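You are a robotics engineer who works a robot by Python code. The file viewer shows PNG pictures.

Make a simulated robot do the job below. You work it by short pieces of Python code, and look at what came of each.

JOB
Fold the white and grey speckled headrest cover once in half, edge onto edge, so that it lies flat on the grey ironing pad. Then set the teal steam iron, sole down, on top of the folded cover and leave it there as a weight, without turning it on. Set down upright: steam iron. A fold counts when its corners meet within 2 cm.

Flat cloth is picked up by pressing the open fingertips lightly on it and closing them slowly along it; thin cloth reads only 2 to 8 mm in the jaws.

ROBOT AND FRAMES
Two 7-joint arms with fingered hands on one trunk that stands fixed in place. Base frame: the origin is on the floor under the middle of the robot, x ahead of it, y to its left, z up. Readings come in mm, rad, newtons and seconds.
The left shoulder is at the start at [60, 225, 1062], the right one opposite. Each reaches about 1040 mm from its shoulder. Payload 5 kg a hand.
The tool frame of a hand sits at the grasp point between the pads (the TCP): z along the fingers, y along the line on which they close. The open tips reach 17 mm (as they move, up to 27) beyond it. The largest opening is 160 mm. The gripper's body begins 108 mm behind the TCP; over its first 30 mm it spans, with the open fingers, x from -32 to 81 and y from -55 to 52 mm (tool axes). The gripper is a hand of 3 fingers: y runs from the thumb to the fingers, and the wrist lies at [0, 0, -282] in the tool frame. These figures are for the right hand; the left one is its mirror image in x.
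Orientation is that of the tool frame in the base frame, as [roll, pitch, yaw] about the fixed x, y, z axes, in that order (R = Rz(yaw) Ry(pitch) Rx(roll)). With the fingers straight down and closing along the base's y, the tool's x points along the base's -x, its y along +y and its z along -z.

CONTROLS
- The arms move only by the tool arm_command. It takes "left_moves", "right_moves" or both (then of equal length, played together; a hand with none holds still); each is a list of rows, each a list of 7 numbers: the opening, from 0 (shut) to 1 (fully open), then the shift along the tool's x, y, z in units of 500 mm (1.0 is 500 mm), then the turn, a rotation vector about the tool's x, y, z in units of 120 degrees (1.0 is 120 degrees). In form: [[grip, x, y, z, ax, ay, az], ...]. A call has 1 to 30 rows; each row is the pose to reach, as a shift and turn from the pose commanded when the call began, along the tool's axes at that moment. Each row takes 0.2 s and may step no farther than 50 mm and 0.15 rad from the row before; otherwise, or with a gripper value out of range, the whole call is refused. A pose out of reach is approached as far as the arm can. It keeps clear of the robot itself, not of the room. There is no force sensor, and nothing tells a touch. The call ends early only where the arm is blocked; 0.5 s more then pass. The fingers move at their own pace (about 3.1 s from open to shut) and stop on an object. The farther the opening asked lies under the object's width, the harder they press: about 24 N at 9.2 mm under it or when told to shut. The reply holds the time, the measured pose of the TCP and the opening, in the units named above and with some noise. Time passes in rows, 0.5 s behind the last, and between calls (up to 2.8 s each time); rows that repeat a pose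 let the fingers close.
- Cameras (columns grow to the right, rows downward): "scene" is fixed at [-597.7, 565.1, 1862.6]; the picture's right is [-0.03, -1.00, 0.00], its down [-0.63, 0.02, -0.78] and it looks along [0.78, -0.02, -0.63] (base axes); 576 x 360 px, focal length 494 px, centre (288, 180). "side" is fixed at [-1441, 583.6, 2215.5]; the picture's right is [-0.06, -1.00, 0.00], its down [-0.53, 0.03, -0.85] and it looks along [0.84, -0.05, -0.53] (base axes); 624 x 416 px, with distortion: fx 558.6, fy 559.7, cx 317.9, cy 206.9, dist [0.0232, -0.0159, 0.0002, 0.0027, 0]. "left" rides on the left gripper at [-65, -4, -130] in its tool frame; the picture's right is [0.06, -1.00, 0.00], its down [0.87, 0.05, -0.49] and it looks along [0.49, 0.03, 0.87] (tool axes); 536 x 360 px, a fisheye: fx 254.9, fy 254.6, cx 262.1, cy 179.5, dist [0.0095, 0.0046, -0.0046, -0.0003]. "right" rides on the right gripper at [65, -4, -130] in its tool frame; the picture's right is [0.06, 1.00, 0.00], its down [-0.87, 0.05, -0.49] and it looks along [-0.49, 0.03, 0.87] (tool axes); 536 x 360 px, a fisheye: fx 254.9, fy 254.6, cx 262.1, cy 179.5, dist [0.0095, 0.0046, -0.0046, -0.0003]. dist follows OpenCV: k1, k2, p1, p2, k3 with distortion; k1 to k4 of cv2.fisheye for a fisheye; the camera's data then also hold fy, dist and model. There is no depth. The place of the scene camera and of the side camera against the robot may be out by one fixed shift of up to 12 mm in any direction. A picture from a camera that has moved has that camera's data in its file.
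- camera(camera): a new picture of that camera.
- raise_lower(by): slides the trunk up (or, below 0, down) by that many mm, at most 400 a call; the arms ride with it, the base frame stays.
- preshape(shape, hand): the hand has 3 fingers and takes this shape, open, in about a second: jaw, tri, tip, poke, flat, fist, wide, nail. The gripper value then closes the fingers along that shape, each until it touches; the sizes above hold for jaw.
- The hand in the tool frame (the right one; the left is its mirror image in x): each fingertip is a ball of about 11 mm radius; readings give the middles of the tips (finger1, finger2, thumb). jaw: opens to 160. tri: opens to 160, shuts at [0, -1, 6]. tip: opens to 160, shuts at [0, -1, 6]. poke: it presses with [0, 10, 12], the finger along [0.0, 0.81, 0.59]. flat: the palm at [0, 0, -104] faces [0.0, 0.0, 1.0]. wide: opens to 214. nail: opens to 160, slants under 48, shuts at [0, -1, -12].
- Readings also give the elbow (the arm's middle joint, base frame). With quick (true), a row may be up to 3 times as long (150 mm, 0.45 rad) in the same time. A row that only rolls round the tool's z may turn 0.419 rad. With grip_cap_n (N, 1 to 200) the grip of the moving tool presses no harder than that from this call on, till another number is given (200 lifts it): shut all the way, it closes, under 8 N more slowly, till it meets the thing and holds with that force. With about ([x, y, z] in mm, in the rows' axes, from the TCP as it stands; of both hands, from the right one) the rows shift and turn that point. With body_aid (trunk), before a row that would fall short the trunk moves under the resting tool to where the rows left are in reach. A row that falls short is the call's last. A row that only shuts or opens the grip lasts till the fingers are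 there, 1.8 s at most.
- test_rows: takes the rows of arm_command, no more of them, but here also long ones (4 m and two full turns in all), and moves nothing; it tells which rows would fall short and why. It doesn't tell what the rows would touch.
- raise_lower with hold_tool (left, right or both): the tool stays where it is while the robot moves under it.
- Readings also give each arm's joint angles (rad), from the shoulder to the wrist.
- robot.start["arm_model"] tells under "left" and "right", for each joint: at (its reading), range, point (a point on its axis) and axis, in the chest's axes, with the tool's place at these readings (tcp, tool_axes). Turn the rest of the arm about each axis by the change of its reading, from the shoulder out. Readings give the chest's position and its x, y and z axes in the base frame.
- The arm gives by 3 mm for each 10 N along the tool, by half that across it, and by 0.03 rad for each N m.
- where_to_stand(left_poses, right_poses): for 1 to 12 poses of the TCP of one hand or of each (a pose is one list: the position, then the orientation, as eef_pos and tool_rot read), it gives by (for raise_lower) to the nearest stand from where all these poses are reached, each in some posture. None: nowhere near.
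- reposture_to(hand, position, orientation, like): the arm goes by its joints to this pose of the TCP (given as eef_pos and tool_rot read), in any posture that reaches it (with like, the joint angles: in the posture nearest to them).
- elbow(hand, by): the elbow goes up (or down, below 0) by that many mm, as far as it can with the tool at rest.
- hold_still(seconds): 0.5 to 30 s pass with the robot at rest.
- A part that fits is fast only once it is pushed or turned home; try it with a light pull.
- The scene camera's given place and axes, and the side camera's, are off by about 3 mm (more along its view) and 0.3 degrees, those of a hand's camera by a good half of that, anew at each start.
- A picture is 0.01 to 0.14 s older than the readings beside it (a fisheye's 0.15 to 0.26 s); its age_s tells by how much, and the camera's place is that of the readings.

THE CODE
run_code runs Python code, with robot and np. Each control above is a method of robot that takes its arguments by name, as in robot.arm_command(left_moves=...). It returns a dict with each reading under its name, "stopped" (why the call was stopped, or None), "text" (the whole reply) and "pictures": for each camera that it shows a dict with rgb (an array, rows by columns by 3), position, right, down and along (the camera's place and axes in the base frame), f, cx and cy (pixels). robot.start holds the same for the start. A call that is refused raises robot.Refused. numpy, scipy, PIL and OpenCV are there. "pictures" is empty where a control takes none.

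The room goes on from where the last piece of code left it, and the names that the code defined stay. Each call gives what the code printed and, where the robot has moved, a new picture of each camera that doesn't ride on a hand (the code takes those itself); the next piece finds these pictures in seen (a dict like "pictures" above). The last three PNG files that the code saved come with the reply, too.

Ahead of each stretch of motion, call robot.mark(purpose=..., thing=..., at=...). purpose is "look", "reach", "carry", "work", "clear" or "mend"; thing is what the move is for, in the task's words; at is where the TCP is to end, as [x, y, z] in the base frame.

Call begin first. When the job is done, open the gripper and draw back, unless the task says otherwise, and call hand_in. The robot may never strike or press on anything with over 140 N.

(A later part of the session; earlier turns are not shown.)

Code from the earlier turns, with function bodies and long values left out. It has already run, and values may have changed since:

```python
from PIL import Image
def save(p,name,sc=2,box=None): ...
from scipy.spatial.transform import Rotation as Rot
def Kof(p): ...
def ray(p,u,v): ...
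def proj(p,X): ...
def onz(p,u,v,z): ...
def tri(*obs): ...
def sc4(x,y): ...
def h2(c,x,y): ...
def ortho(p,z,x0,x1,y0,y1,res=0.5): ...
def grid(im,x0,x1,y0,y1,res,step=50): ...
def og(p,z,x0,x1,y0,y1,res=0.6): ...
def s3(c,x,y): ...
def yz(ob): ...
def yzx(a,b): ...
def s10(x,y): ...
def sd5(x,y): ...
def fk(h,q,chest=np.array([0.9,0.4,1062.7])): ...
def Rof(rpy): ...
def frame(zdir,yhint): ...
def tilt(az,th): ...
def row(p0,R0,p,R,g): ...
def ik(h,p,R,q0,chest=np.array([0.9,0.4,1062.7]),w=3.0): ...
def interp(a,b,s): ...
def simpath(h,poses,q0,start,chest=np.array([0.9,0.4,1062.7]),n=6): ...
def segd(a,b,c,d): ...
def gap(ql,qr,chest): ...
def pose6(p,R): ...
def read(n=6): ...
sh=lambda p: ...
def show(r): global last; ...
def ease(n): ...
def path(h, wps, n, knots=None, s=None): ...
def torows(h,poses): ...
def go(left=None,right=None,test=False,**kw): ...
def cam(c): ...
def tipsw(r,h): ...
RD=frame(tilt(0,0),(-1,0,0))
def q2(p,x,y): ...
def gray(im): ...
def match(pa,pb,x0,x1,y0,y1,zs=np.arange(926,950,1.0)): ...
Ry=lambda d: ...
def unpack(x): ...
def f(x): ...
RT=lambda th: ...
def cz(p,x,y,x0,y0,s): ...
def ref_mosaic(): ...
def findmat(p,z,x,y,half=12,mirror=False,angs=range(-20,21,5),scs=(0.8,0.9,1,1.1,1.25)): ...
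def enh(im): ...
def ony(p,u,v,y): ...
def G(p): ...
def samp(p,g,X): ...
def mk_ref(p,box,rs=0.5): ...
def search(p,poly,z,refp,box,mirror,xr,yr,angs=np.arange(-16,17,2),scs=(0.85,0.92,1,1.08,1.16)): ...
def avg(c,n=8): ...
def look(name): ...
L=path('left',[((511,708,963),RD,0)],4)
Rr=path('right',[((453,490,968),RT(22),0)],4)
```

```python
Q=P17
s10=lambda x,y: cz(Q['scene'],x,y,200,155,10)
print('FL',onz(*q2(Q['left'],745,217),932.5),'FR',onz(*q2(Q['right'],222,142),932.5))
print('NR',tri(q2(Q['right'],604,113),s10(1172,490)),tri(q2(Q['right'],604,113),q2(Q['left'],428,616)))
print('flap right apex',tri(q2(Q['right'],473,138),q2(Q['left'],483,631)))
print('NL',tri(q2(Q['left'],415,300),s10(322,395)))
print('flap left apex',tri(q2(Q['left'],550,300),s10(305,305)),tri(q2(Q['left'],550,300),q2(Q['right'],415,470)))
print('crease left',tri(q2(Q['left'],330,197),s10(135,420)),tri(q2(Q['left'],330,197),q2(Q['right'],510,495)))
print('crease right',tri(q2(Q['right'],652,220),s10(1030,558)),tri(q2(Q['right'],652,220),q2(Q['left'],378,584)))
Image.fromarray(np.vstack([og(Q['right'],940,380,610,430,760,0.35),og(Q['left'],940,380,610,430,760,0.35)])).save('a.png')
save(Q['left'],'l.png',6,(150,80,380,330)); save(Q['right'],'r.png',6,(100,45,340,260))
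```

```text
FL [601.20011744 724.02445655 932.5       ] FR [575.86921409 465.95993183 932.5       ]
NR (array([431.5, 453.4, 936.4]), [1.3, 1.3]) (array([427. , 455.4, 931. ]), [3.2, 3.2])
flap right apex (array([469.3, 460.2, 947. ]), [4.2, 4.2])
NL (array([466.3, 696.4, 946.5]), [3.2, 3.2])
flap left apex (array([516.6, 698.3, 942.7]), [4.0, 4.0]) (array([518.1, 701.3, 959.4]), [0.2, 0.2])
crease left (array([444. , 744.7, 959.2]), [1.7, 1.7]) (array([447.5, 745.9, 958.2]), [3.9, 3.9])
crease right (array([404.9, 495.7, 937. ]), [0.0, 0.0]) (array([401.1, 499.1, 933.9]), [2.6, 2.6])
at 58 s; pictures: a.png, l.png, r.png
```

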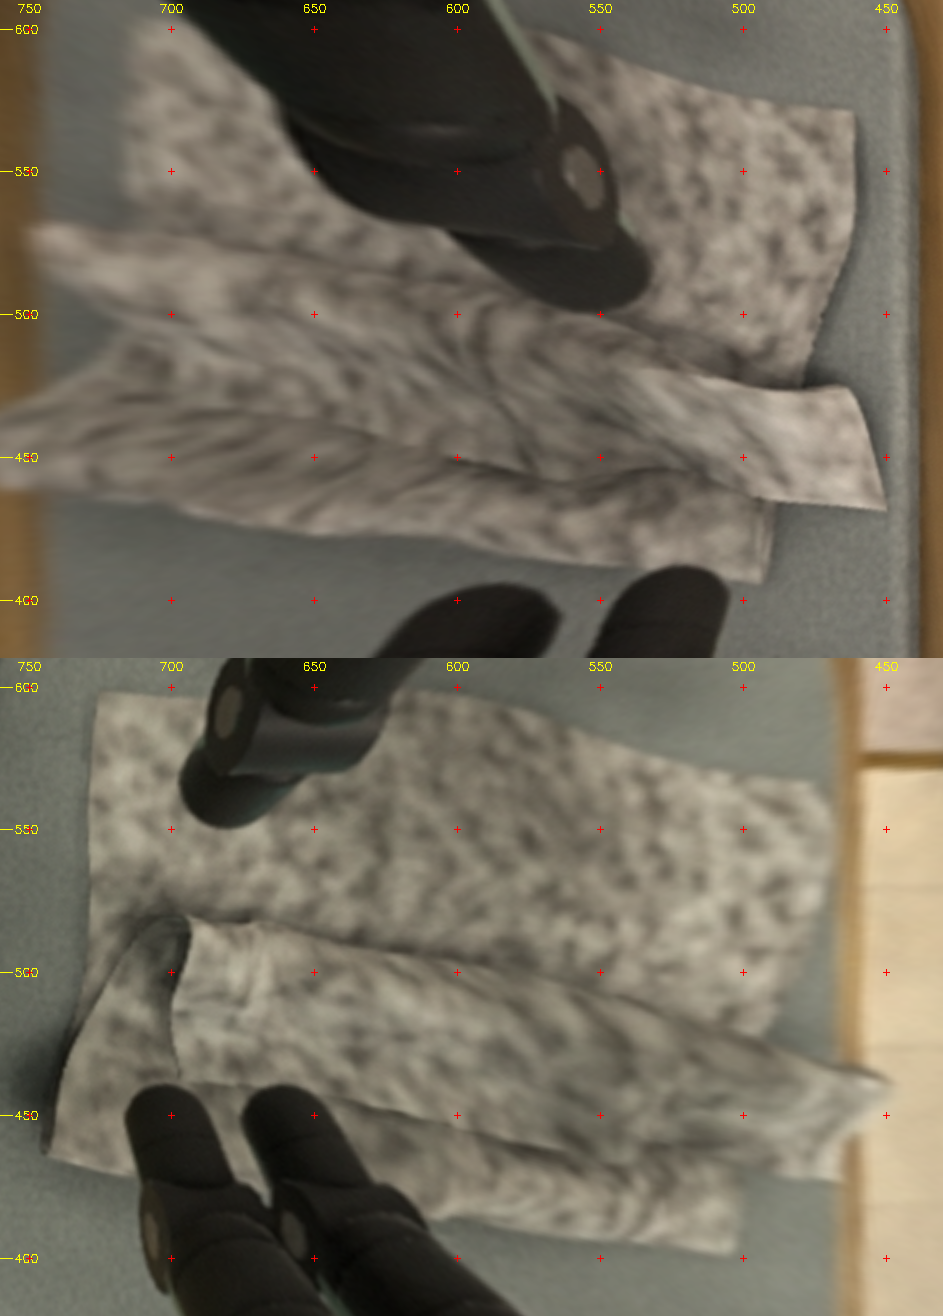

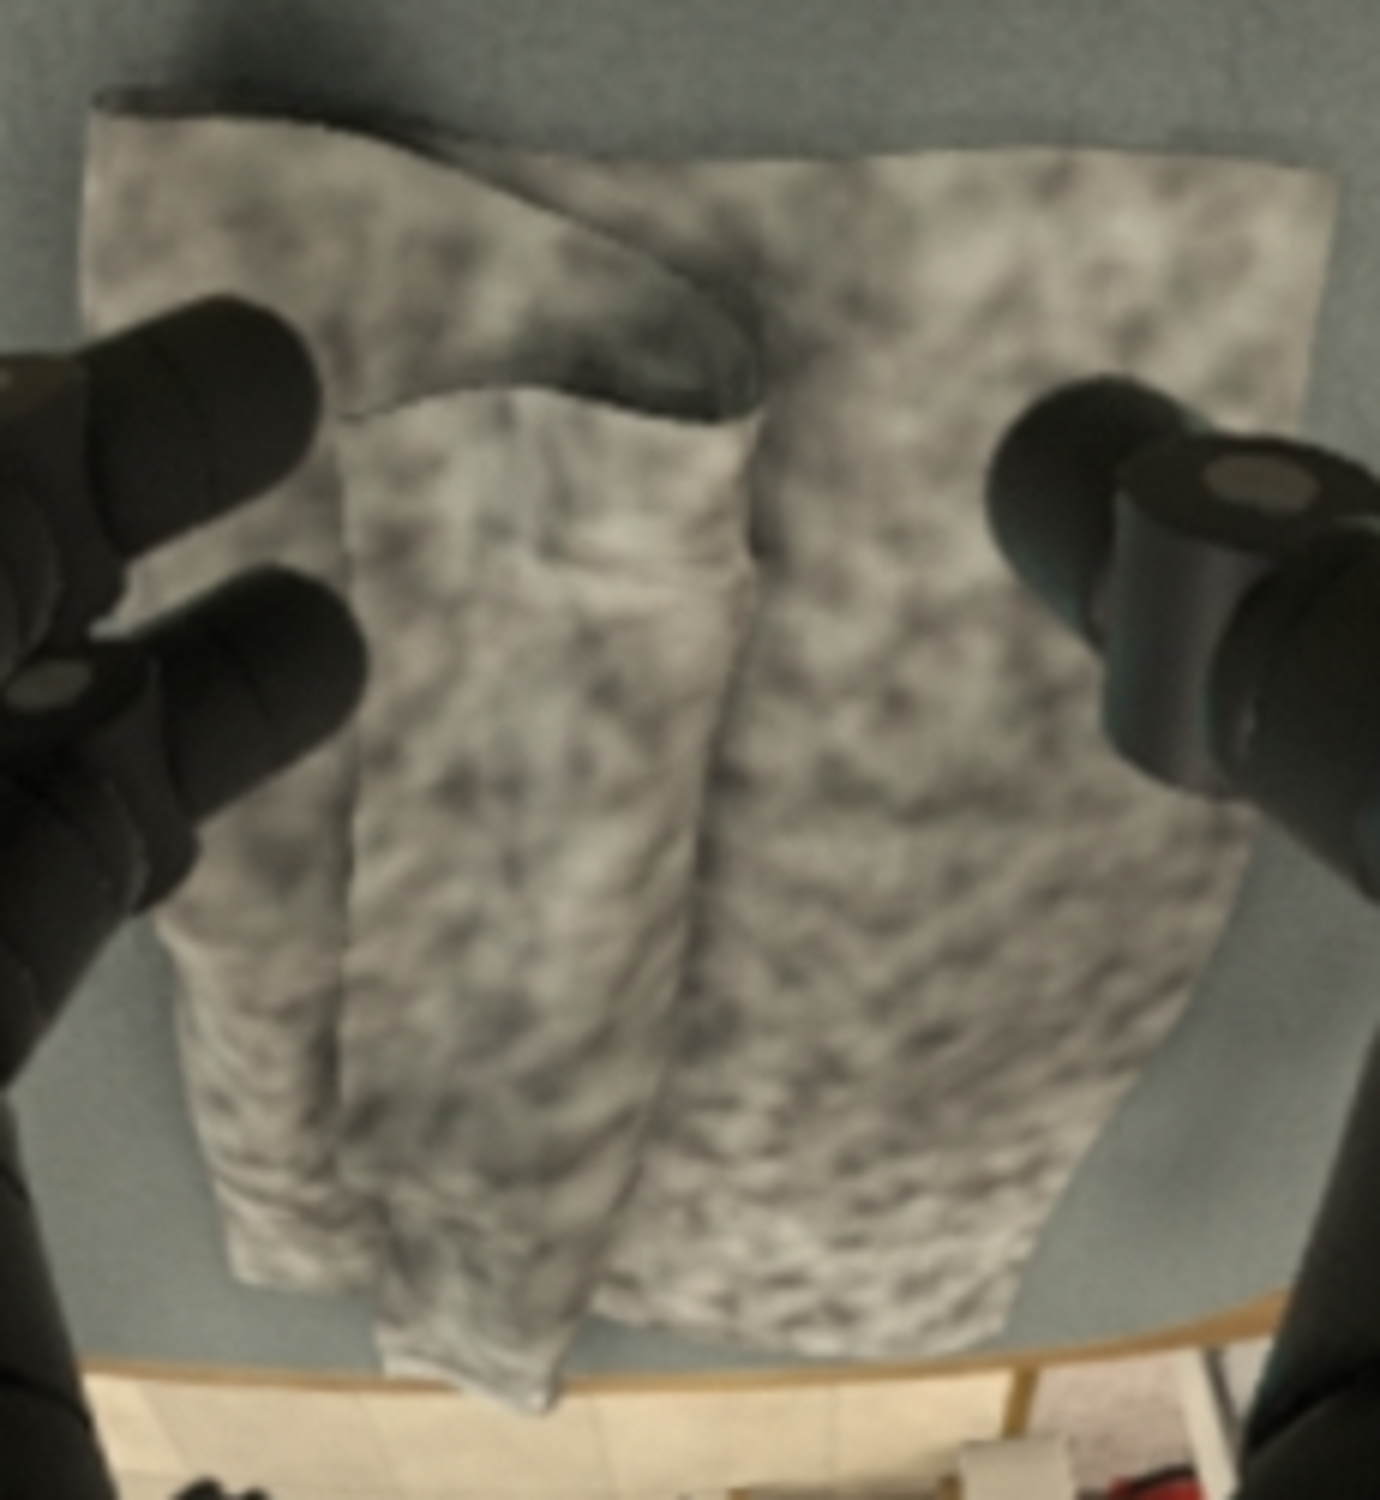

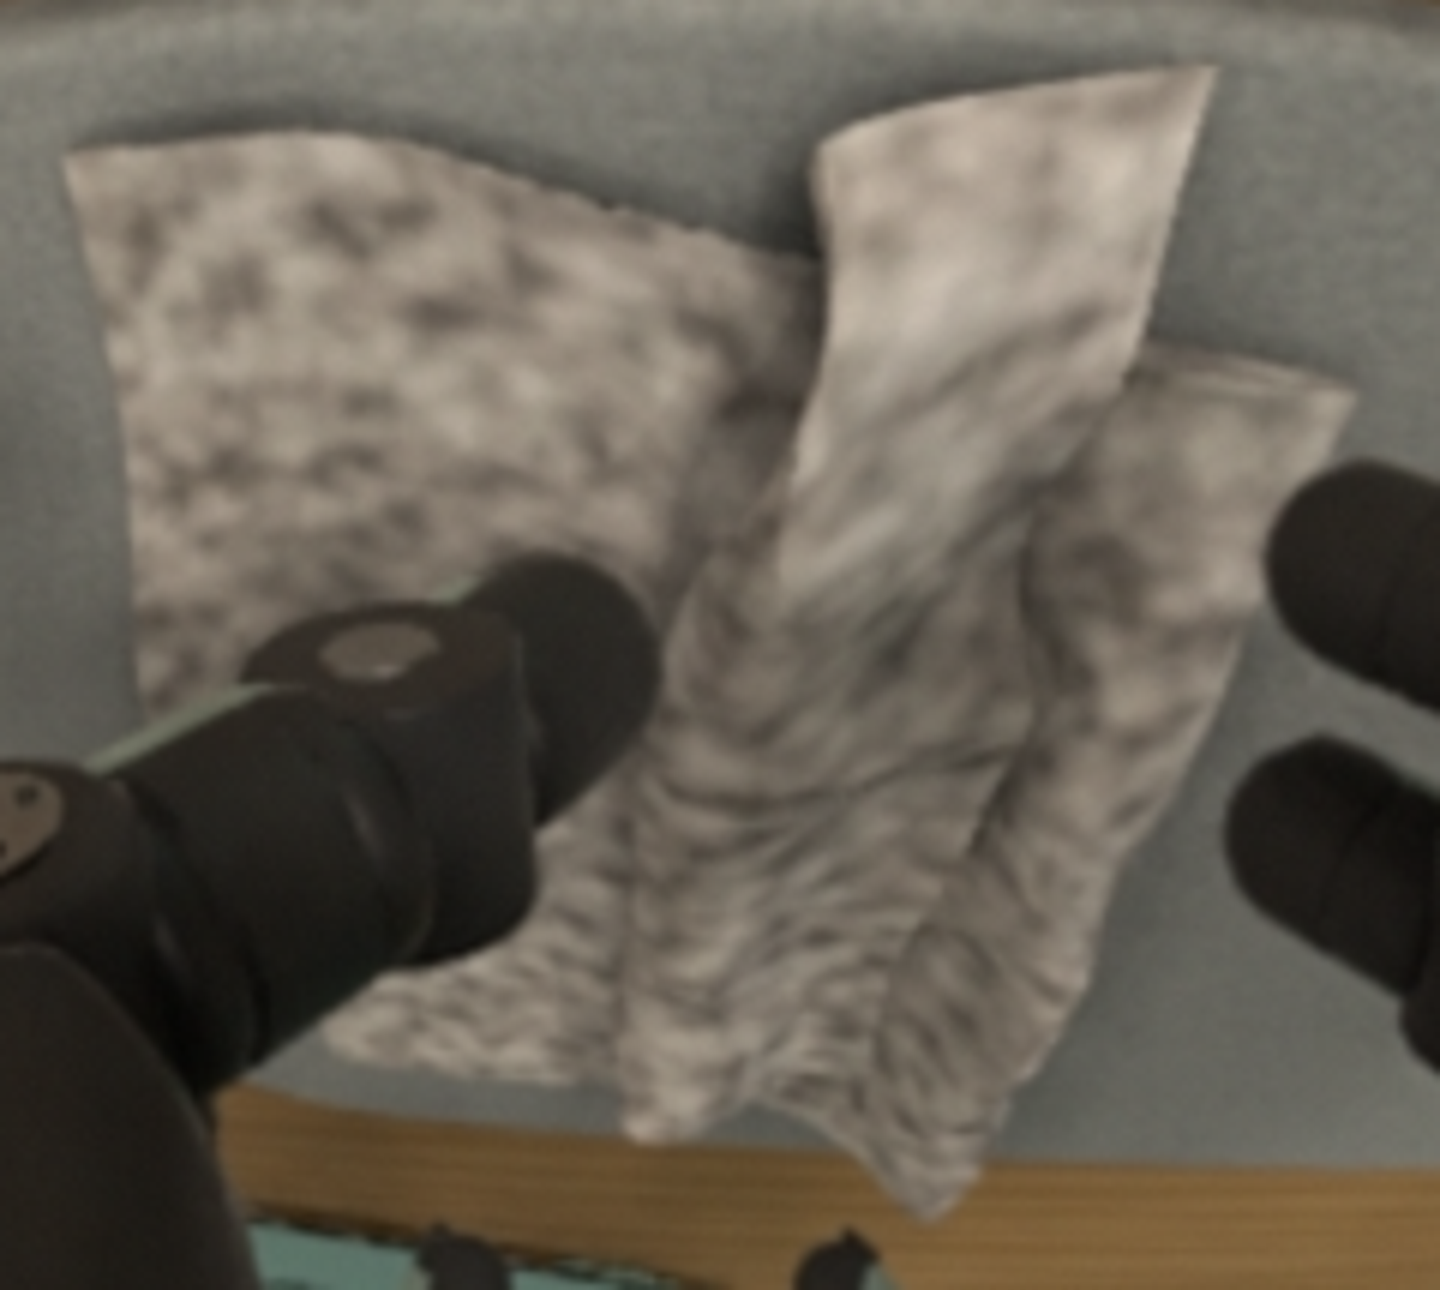

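```python
Rz=lambda d: Rot.from_euler('z',d,degrees=True).as_matrix()
gS=0.56
def at(tipw,R,tip): return np.array(tipw,float)-R@np.array(tip,float)
tL=(0,gS*80+10.5,6.2); tR=(15,gS*80+10.5,6.0)
RLs=lambda yaw: Rz(yaw)@Ry(-15)@RD
RRs=lambda th: Ry(-15)@RT(th)
L=path('left',[(at((471,672,972),RLs(-8),tL),RLs(-8),gS),(at((471,672,945.5),RLs(-8),tL),RLs(-8),gS)],12,knots=[0,0.6,1])
Rr=path('right',[(at((440,466,970),RRs(24),tR),RRs(24),gS),(at((440,466,941.8),RRs(24),tR),RRs(24),gS)],12,knots=[0,0.6,1])
L=[(p,R,min(gS,0.4+0.04*(i+1))) for i,(p,R,_) in enumerate(L)]; Rr=[(p,R,min(gS,0.4+0.04*(i+1))) for i,(p,R,_) in enumerate(Rr)]
print(L[-1][0],Rr[-1][0])
if go(L,Rr,test=True):
    robot.mark(purpose='mend',thing='headrest cover',at=[float(x) for x in L[-1][0].round()])
    r=go(L,Rr); print(tipsw(r,'left').round(1),tipsw(r,'right').round(1)); look('P18')
```

```text
[522.30679883 664.78929967 965.80143332] [490.41797257 477.26276201 967.30035752]
['every row is in reach']
t 61.3 stopped None chest [0.0, 0.5, 1178.0]
left [521.9, 663.8, 966.2] [-2.879, 0.0, -1.706] gap 88.6 tips [[-15.1, 55.1, 6.4], [14.9, 54.9, 6.0], [-0.3, -56.1, 4.8]] 
    q [0.698, 0.503, -0.147, 1.532, -0.136, 0.824, 1.883] elbow [231.4, 480.7, 1440.6]
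right [490.0, 476.8, 968.8] [-2.862, 0.404, -1.457] gap 88.2 tips [[15.4, 55.3, 6.0], [-14.5, 54.6, 7.0], [0.2, -56.4, 4.3]] 
    q [-0.85, 1.339, 0.307, 1.054, -0.939, 0.782, -1.986] elbow [314.5, 45.3, 1335.3]
["left joints allow a turn about the tool's z of: [5.411, -1.92]", "right joints allow a turn about the tool's z of: [6.109, -1.047]"]
   left meas-cmd [-0.4 -1.   0.4] [-0.    -0.001  0.004]
   right meas-cmd [-0.4 -0.5  1.5] [-0.     0.005  0.001]
[[472.9 685.7 945.7]
 [468.9 656.  946.2]
 [576.9 656.6 976.1]] [[439.5 465.1 943.4]
 [437.3 492.8 954.5]
 [545.6 478.4 979.2]]
at 61 s; pictures: scene, side, l.png, r.png, a.png
```

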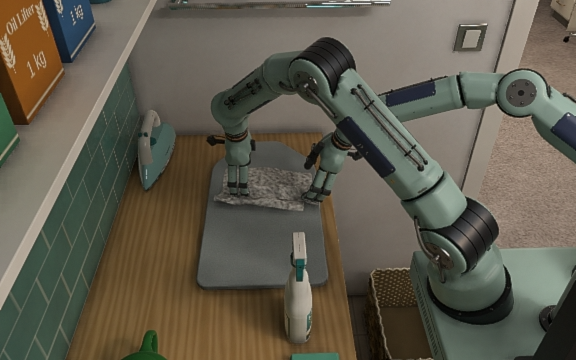

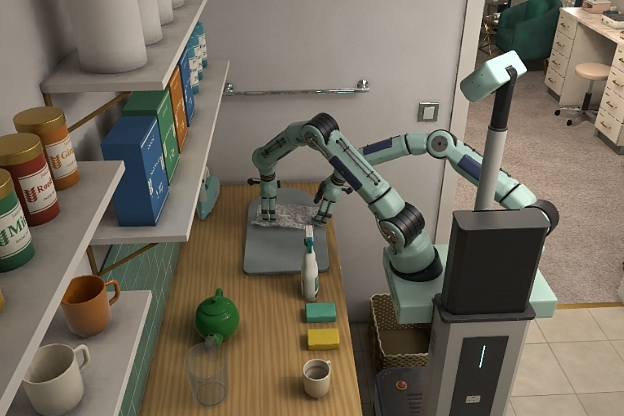

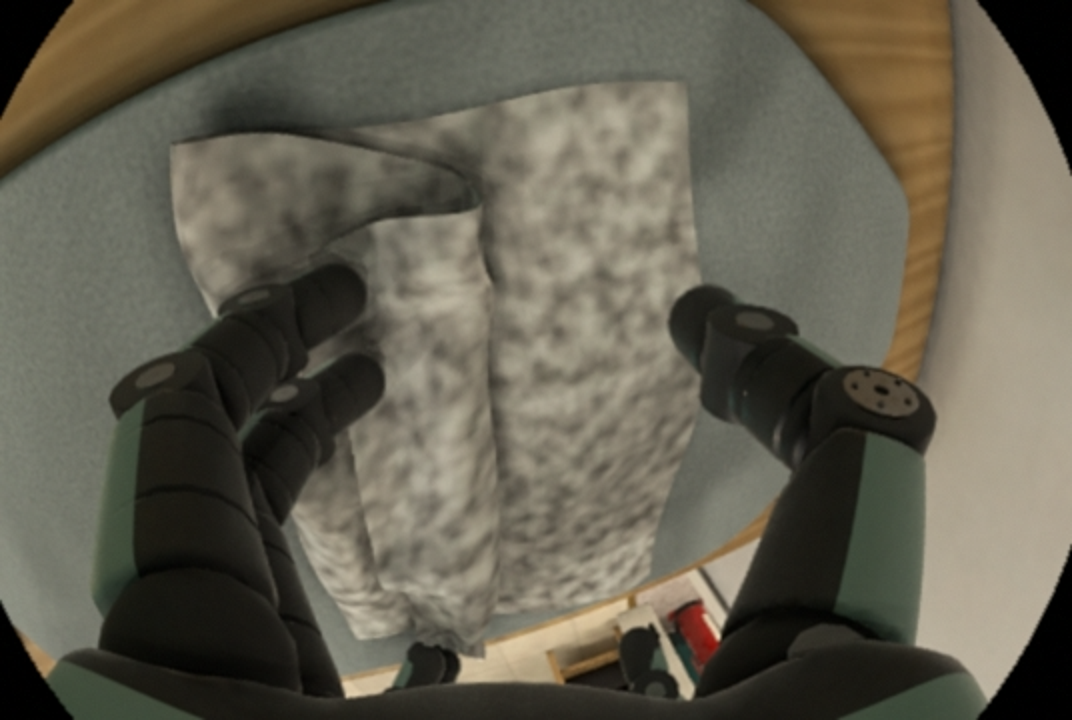

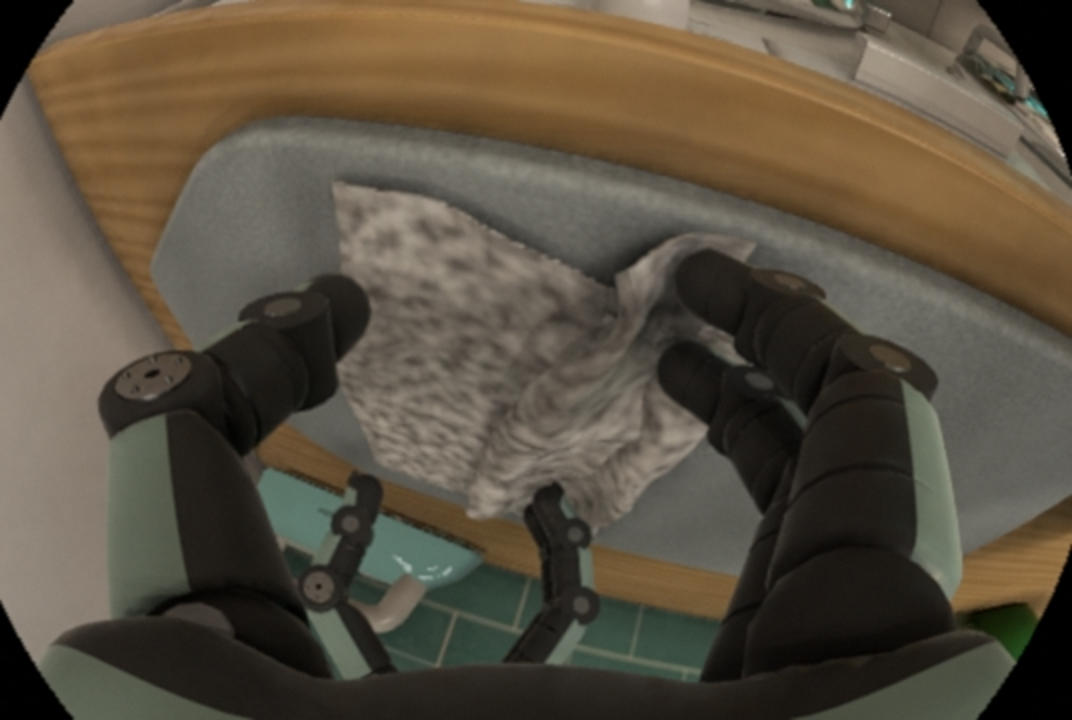

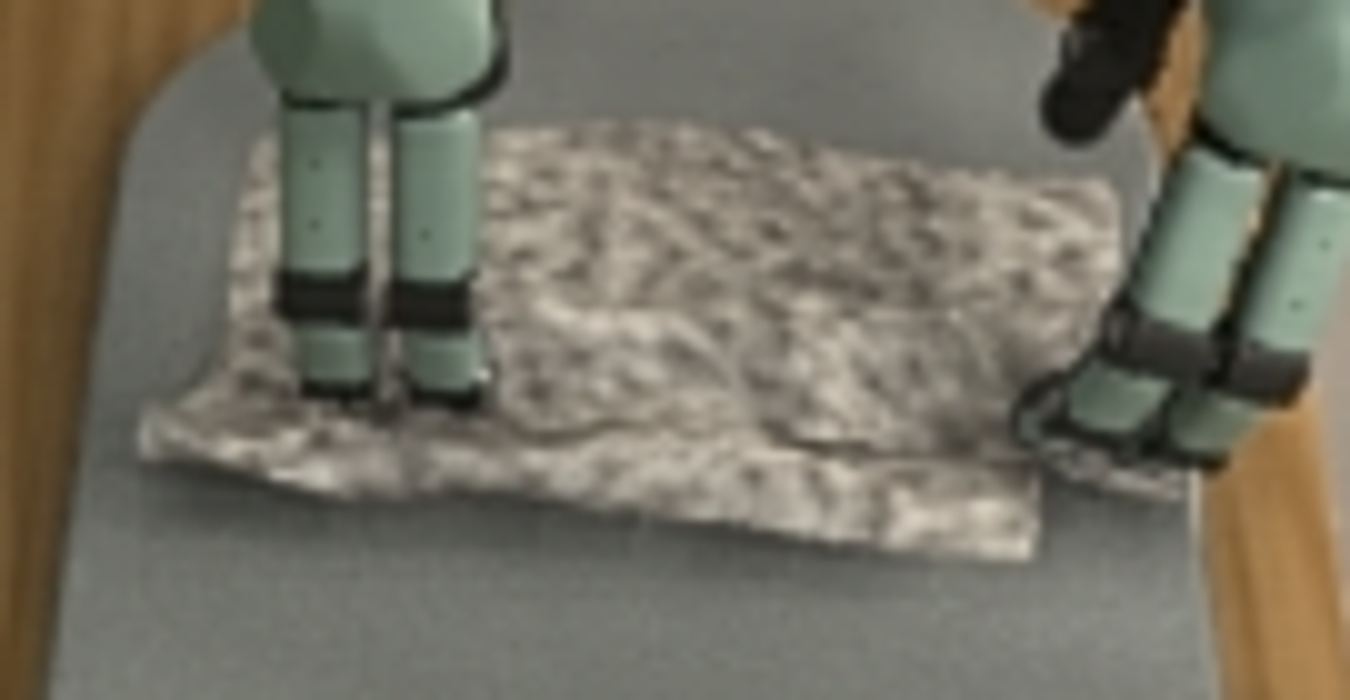

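```python
L=path('left',[(at((473,672,944.5),RLs(-8),tL),RLs(-8),gS),(at((501,676,944.5),RLs(-5),tL),RLs(-5),gS)],8,knots=[0,0.12,1])
Rr=path('right',[(at((480,466,941.8),RRs(26),tR),RRs(26),gS)],8)
if go(L,Rr,test=True):
    robot.mark(purpose='work',thing='headrest cover',at=[float(x) for x in L[-1][0].round()])
    r=go(L,Rr); print(tipsw(r,'left').round(1),tipsw(r,'right').round(1)); look('P19')
```

```text
['every row is in reach']
t 63.4 stopped None chest [-0.2, 0.2, 1178.0]
left [553.0, 670.5, 966.4] [-2.882, -0.005, -1.657] gap 88.9 tips [[-15.1, 55.1, 6.4], [15.5, 56.2, 6.5], [-0.3, -56.1, 4.8]] 
    q [0.651, 0.564, -0.176, 1.431, -0.147, 0.867, 1.955] elbow [248.5, 480.5, 1423.9]
right [528.7, 475.2, 969.8] [-2.862, 0.432, -1.443] gap 89.0 tips [[15.3, 54.8, 6.6], [-14.5, 54.6, 7.0], [0.2, -56.4, 4.3]] 
    q [-0.789, 1.386, 0.349, 0.951, -0.92, 0.806, -2.11] elbow [334.1, 36.9, 1313.6]
["left joints allow a turn about the tool's z of: [5.411, -1.92]", "right joints allow a turn about the tool's z of: [6.109, -0.873]"]
   left meas-cmd [ 0.4 -1.   1.6] [-0.005  0.003  0.001]
   right meas-cmd [-1.6 -1.7  2.1] [-0.006  0.008  0.006]
[[502.9 689.9 946. ]
 [499.2 659.5 945.8]
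 [608.3 666.1 976.2]] [[478.9 463.9 943.9]
 [475.7 490.9 956.1]
 [584.3 477.3 980.1]]
at 64 s; pictures: scene, side, l.png, r.png, a.png
```

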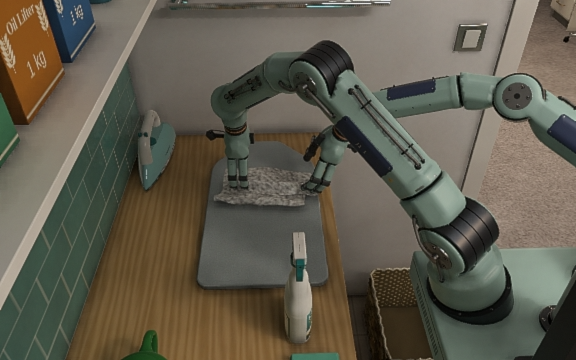

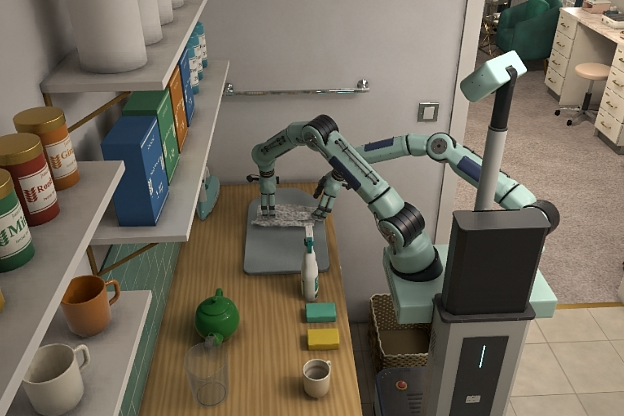

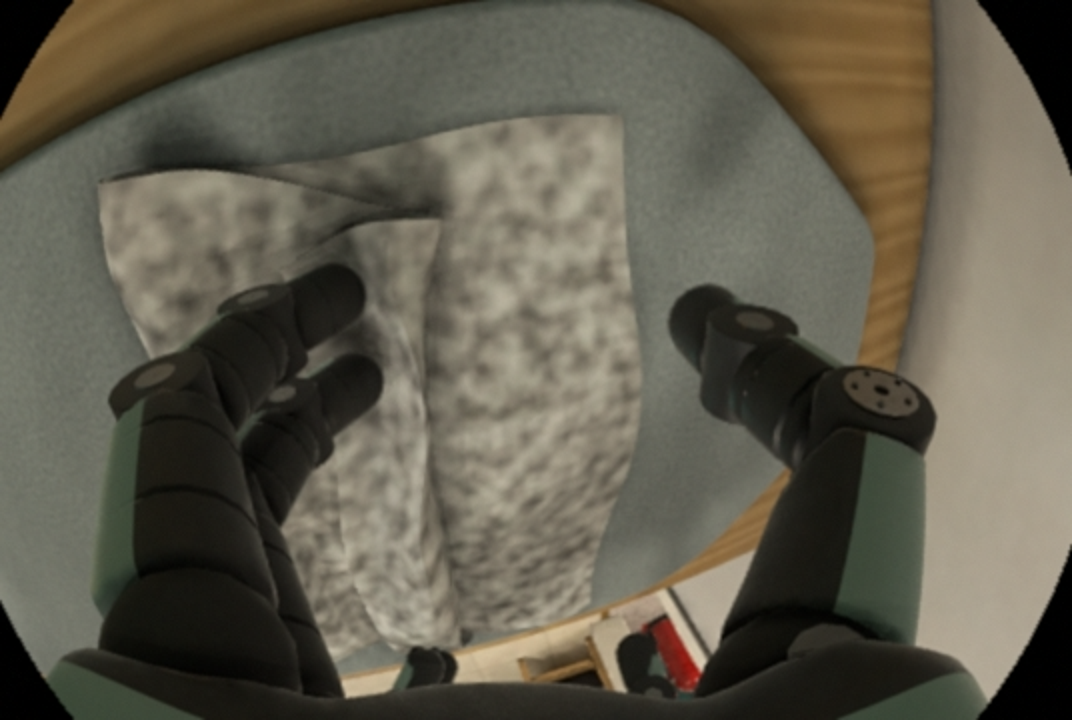

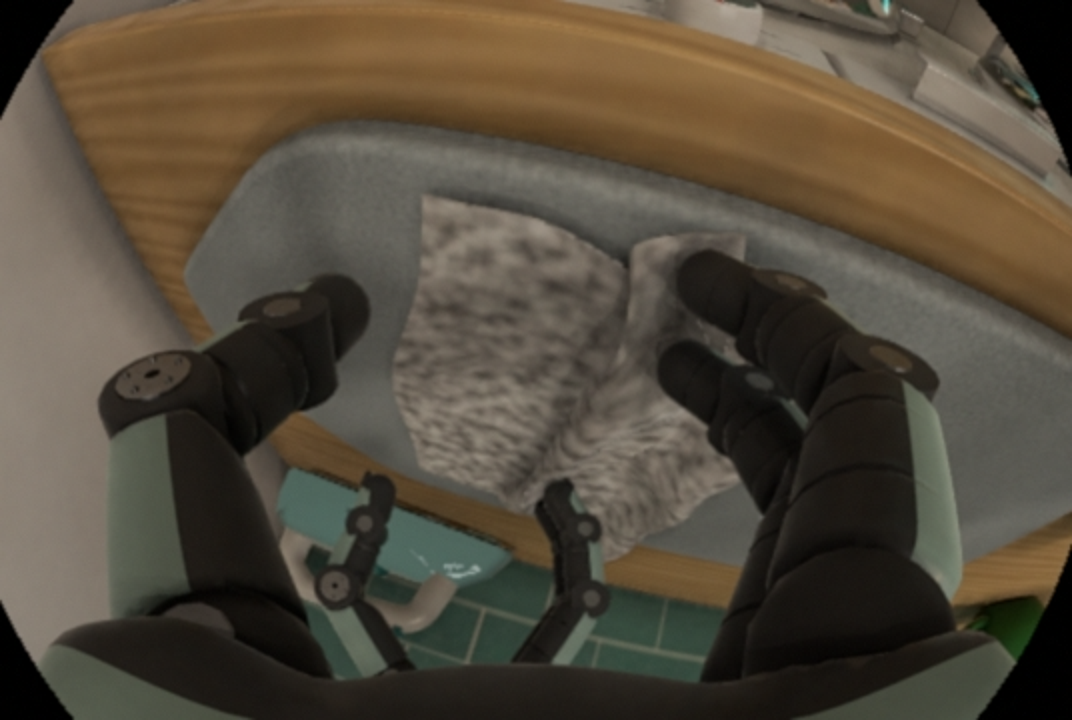

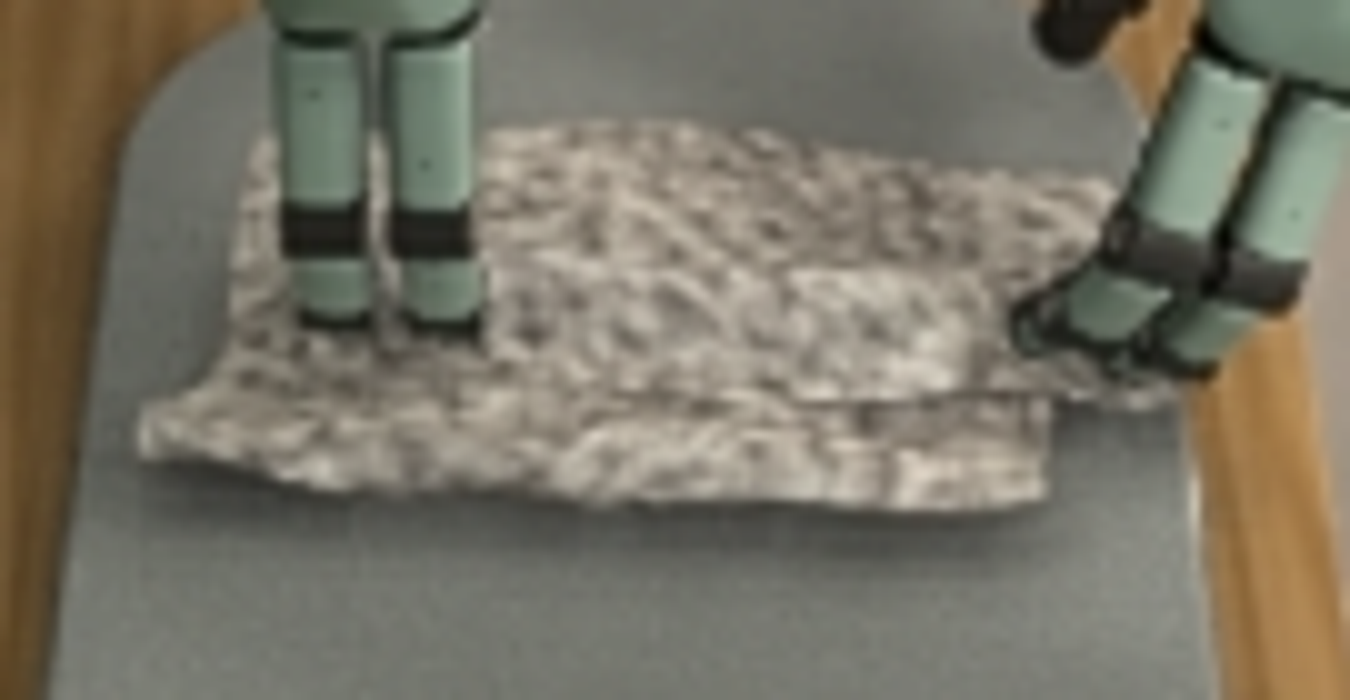

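```python
Q=P19
Image.fromarray(np.vstack([og(Q['right'],938,380,610,430,760,0.35),og(Q['left'],938,380,610,430,760,0.35)])).save('a.png')
print('FL',onz(*q2(Q['left'],623,115),932.5),'FR',onz(*q2(Q['right'],422,194),932.5))
print('crease right',onz(*s10(1045,497),940))
```

```text
FL [605.34083138 725.36066704 932.5       ] FR [575.71632246 463.17463472 932.5       ]
crease right [426.5787595  490.48202687 940.        ]
at 64 s; pictures: a.png
```

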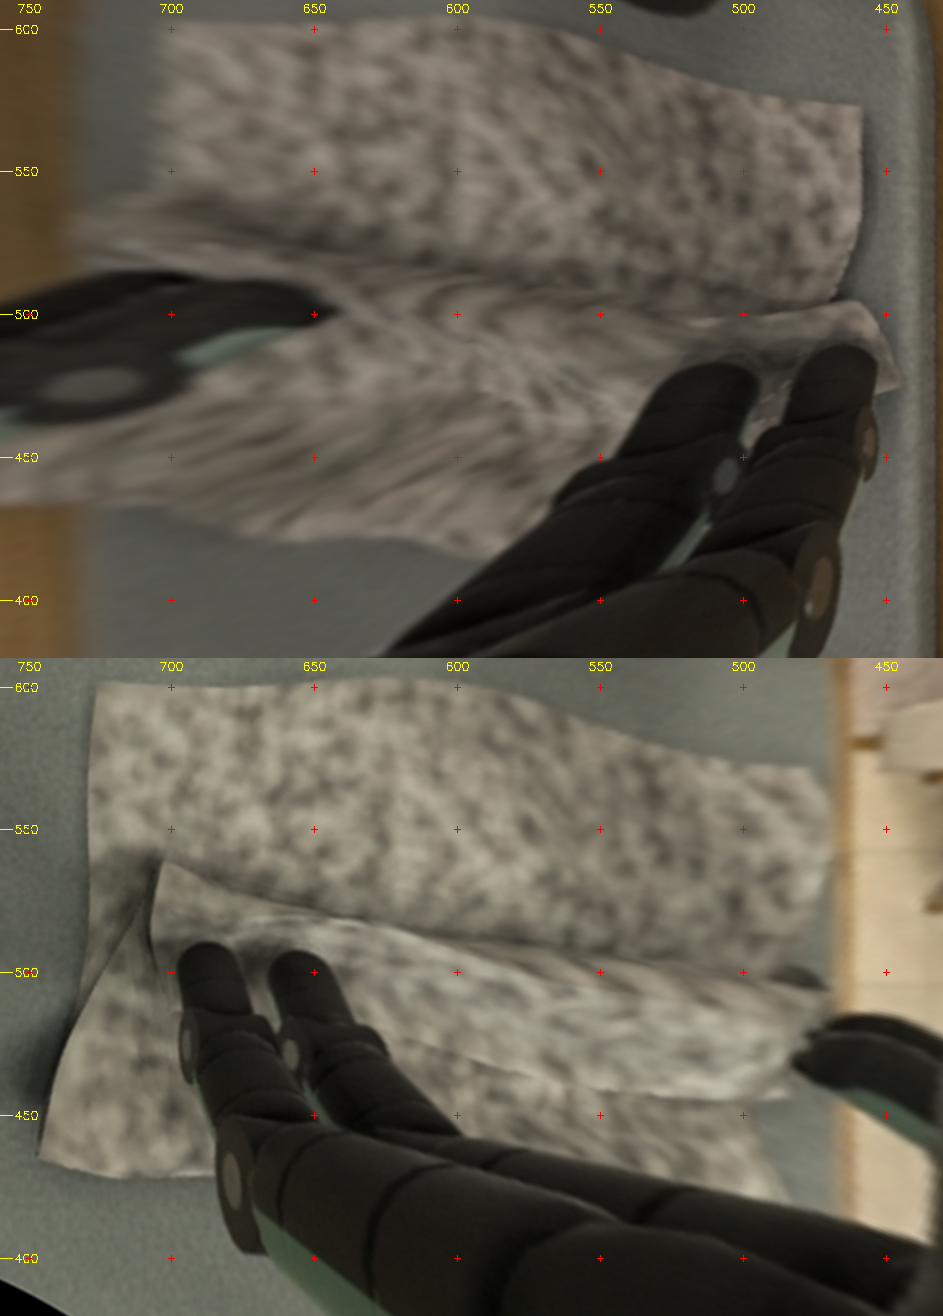

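```python
L=path('left',[(at((531,683,944.6),RLs(-3),tL),RLs(-3),gS)],7)
Rr=path('right',[(at((512,470,942.3),RRs(28),tR),RRs(28),gS)],7)
if go(L,Rr,test=True):
    robot.mark(purpose='work',thing='headrest cover',at=[float(x) for x in L[-1][0].round()])
    r=go(L,Rr); print(tipsw(r,'left').round(1),tipsw(r,'right').round(1)); look('P20')
```

```text
['every row is in reach']
t 65.6 stopped None chest [-0.3, 0.2, 1178.0]
left [582.1, 680.4, 964.8] [-2.881, -0.001, -1.627] gap 89.3 tips [[-15.1, 55.1, 6.4], [15.5, 56.2, 6.5], [-0.3, -56.1, 4.8]] 
    q [0.621, 0.628, -0.195, 1.314, -0.159, 0.923, 1.991] elbow [271.9, 476.6, 1406.3]
right [561.5, 479.6, 969.6] [-2.854, 0.47, -1.439] gap 89.1 tips [[14.0, 55.9, 5.9], [-14.5, 54.6, 7.0], [0.2, -56.4, 4.3]] 
    q [-0.747, 1.438, 0.386, 0.84, -0.904, 0.826, -2.217] elbow [345.5, 37.3, 1294.0]
["left joints allow a turn about the tool's z of: [5.411, -1.745]", "right joints allow a turn about the tool's z of: [5.934, -0.873]"]
   left meas-cmd [-0.6  0.1 -0.1] [-0.001  0.001 -0.004]
   right meas-cmd [-0.7 -0.8  1.1] [-0.001  0.006 -0.002]
[[531.4 698.4 944.4]
 [528.7 667.9 944.1]
 [637.5 677.6 974.6]] [[510.4 470.1 944.1]
 [508.5 495.8 956.4]
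 [617.1 481.4 980.1]]
at 66 s; pictures: scene, side, l.png, r.png, a.png
```

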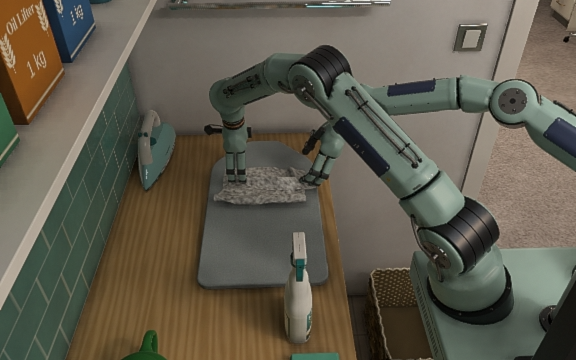

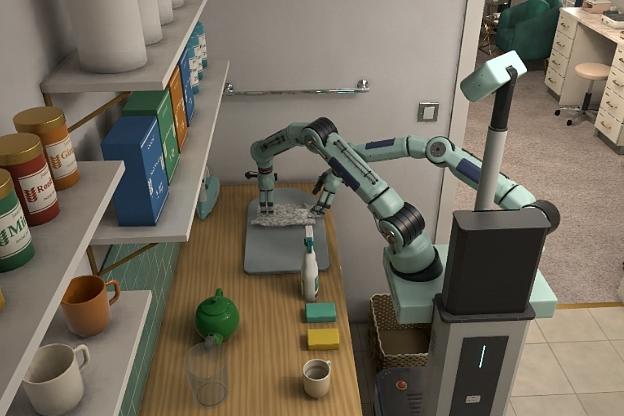

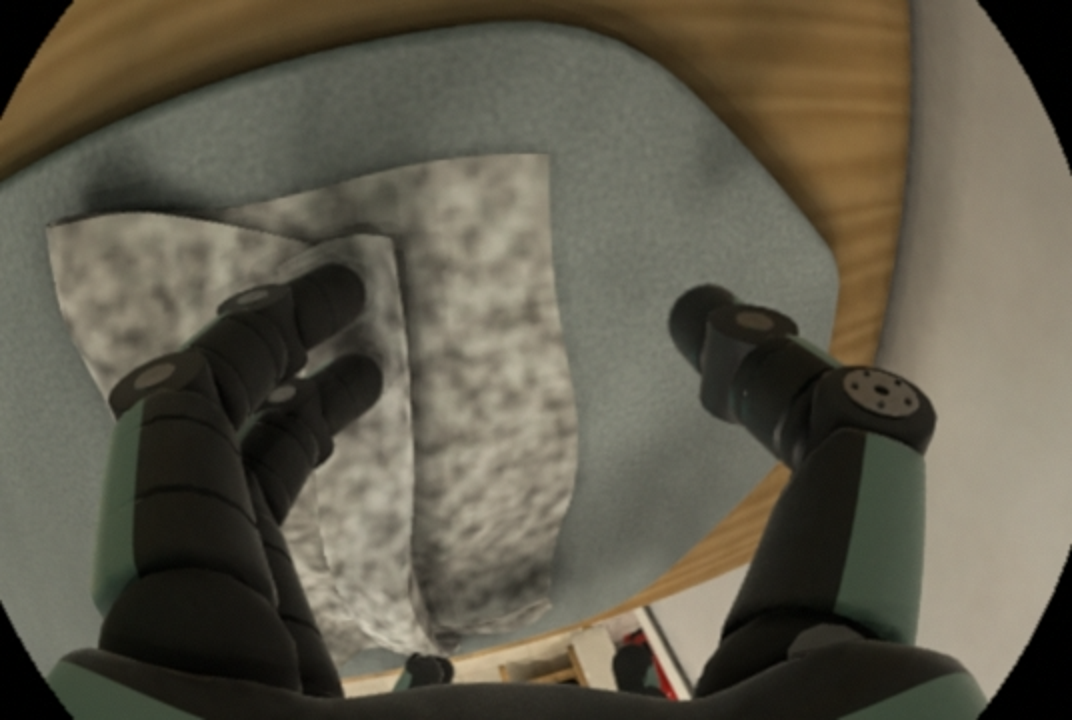

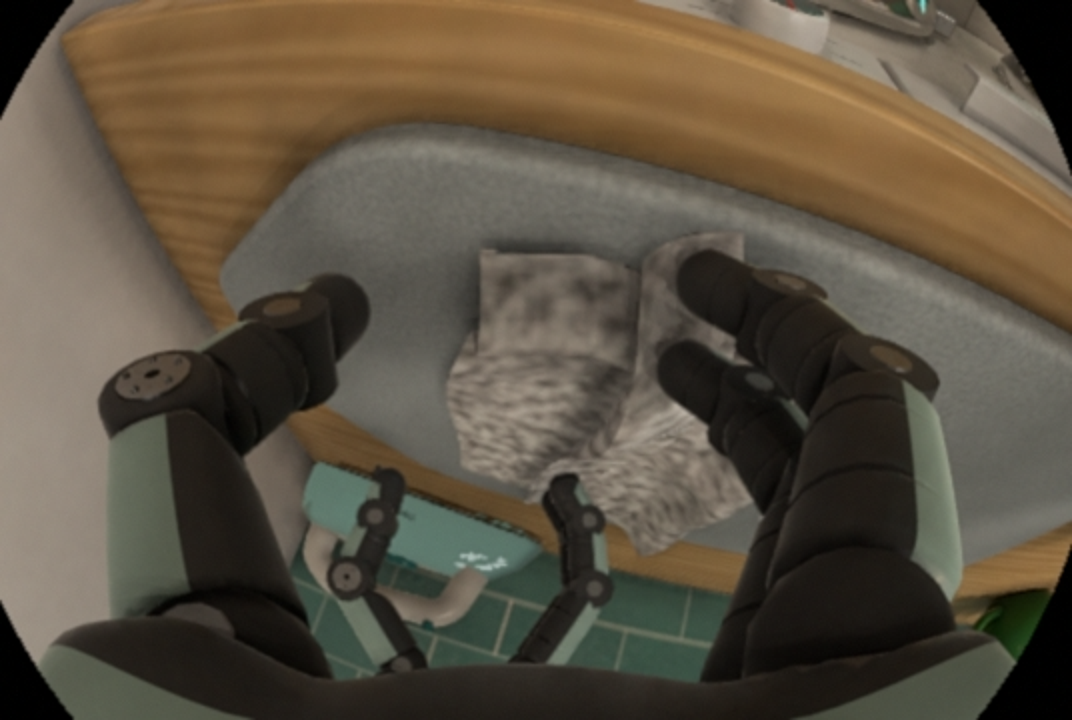

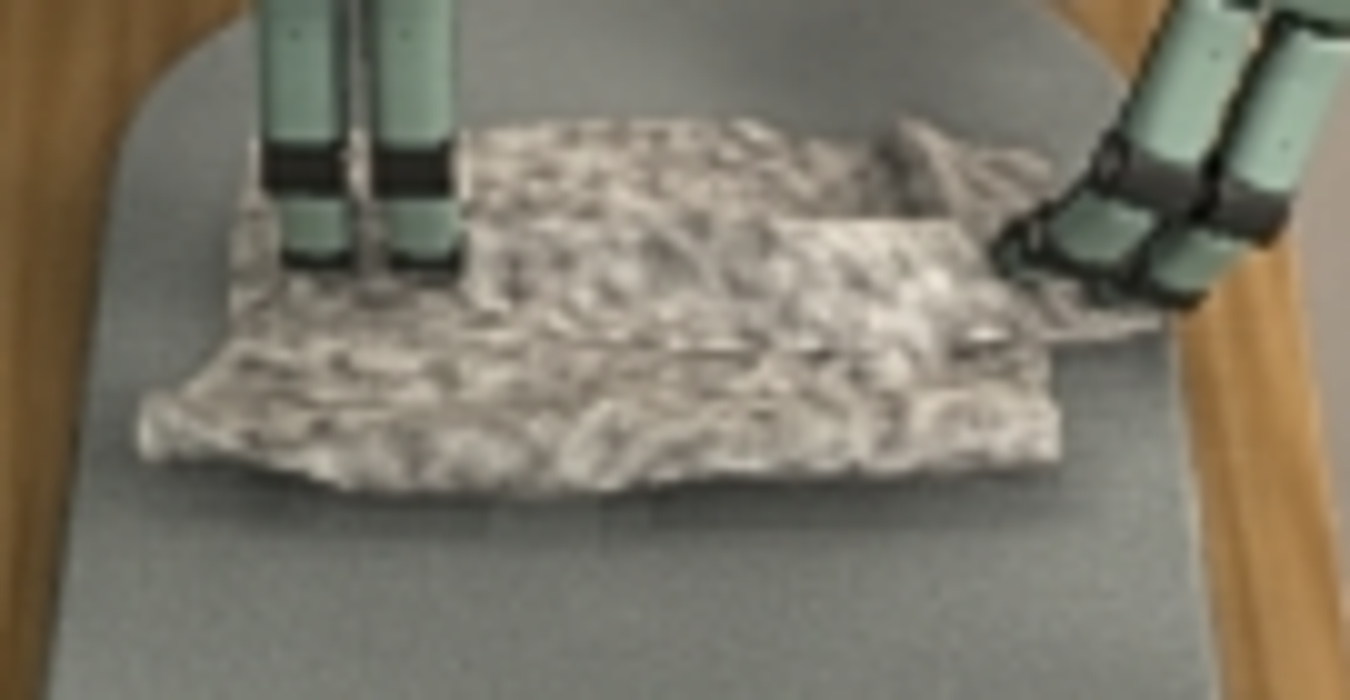

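```python
L=path('left',[(at((535,683,990),RLs(-3),tL),RLs(-3),gS)],6)
Rr=path('right',[(at((510,466,988),RRs(29),tR),RRs(29),gS)],6)
if go(L,Rr,test=True):
    robot.mark(purpose='clear',thing='headrest cover',at=[float(x) for x in L[-1][0].round()])
    r=go(L,Rr); look('P21')
```

```text
['every row is in reach']
t 67.0 stopped None chest [-0.1, 0.6, 1177.9]
left [587.1, 680.4, 1010.5] [-2.879, 0.0, -1.629] gap 89.2 tips [[-15.1, 55.1, 6.4], [14.1, 54.6, 5.7], [-0.3, -56.1, 4.8]] 
    q [0.586, 0.583, -0.218, 1.271, -0.195, 1.03, 1.981] elbow [268.6, 471.9, 1424.5]
right [558.7, 473.8, 1015.7] [-2.847, 0.487, -1.435] gap 89.1 tips [[14.5, 54.9, 7.0], [-14.5, 54.6, 7.0], [0.2, -56.4, 4.3]] 
    q [-0.749, 1.36, 0.396, 0.885, -0.895, 0.85, -2.218] elbow [340.9, 23.2, 1320.6]
["left joints allow a turn about the tool's z of: [5.411, -1.745]", "right joints allow a turn about the tool's z of: [6.109, -0.873]"]
   left meas-cmd [0.4 0.1 0.2] [-0.    -0.001 -0.006]
   right meas-cmd [-1.5 -2.4  1.3] [-0.001  0.002 -0.005]
at 67 s; pictures: scene, side, l.png, r.png, a.png
```

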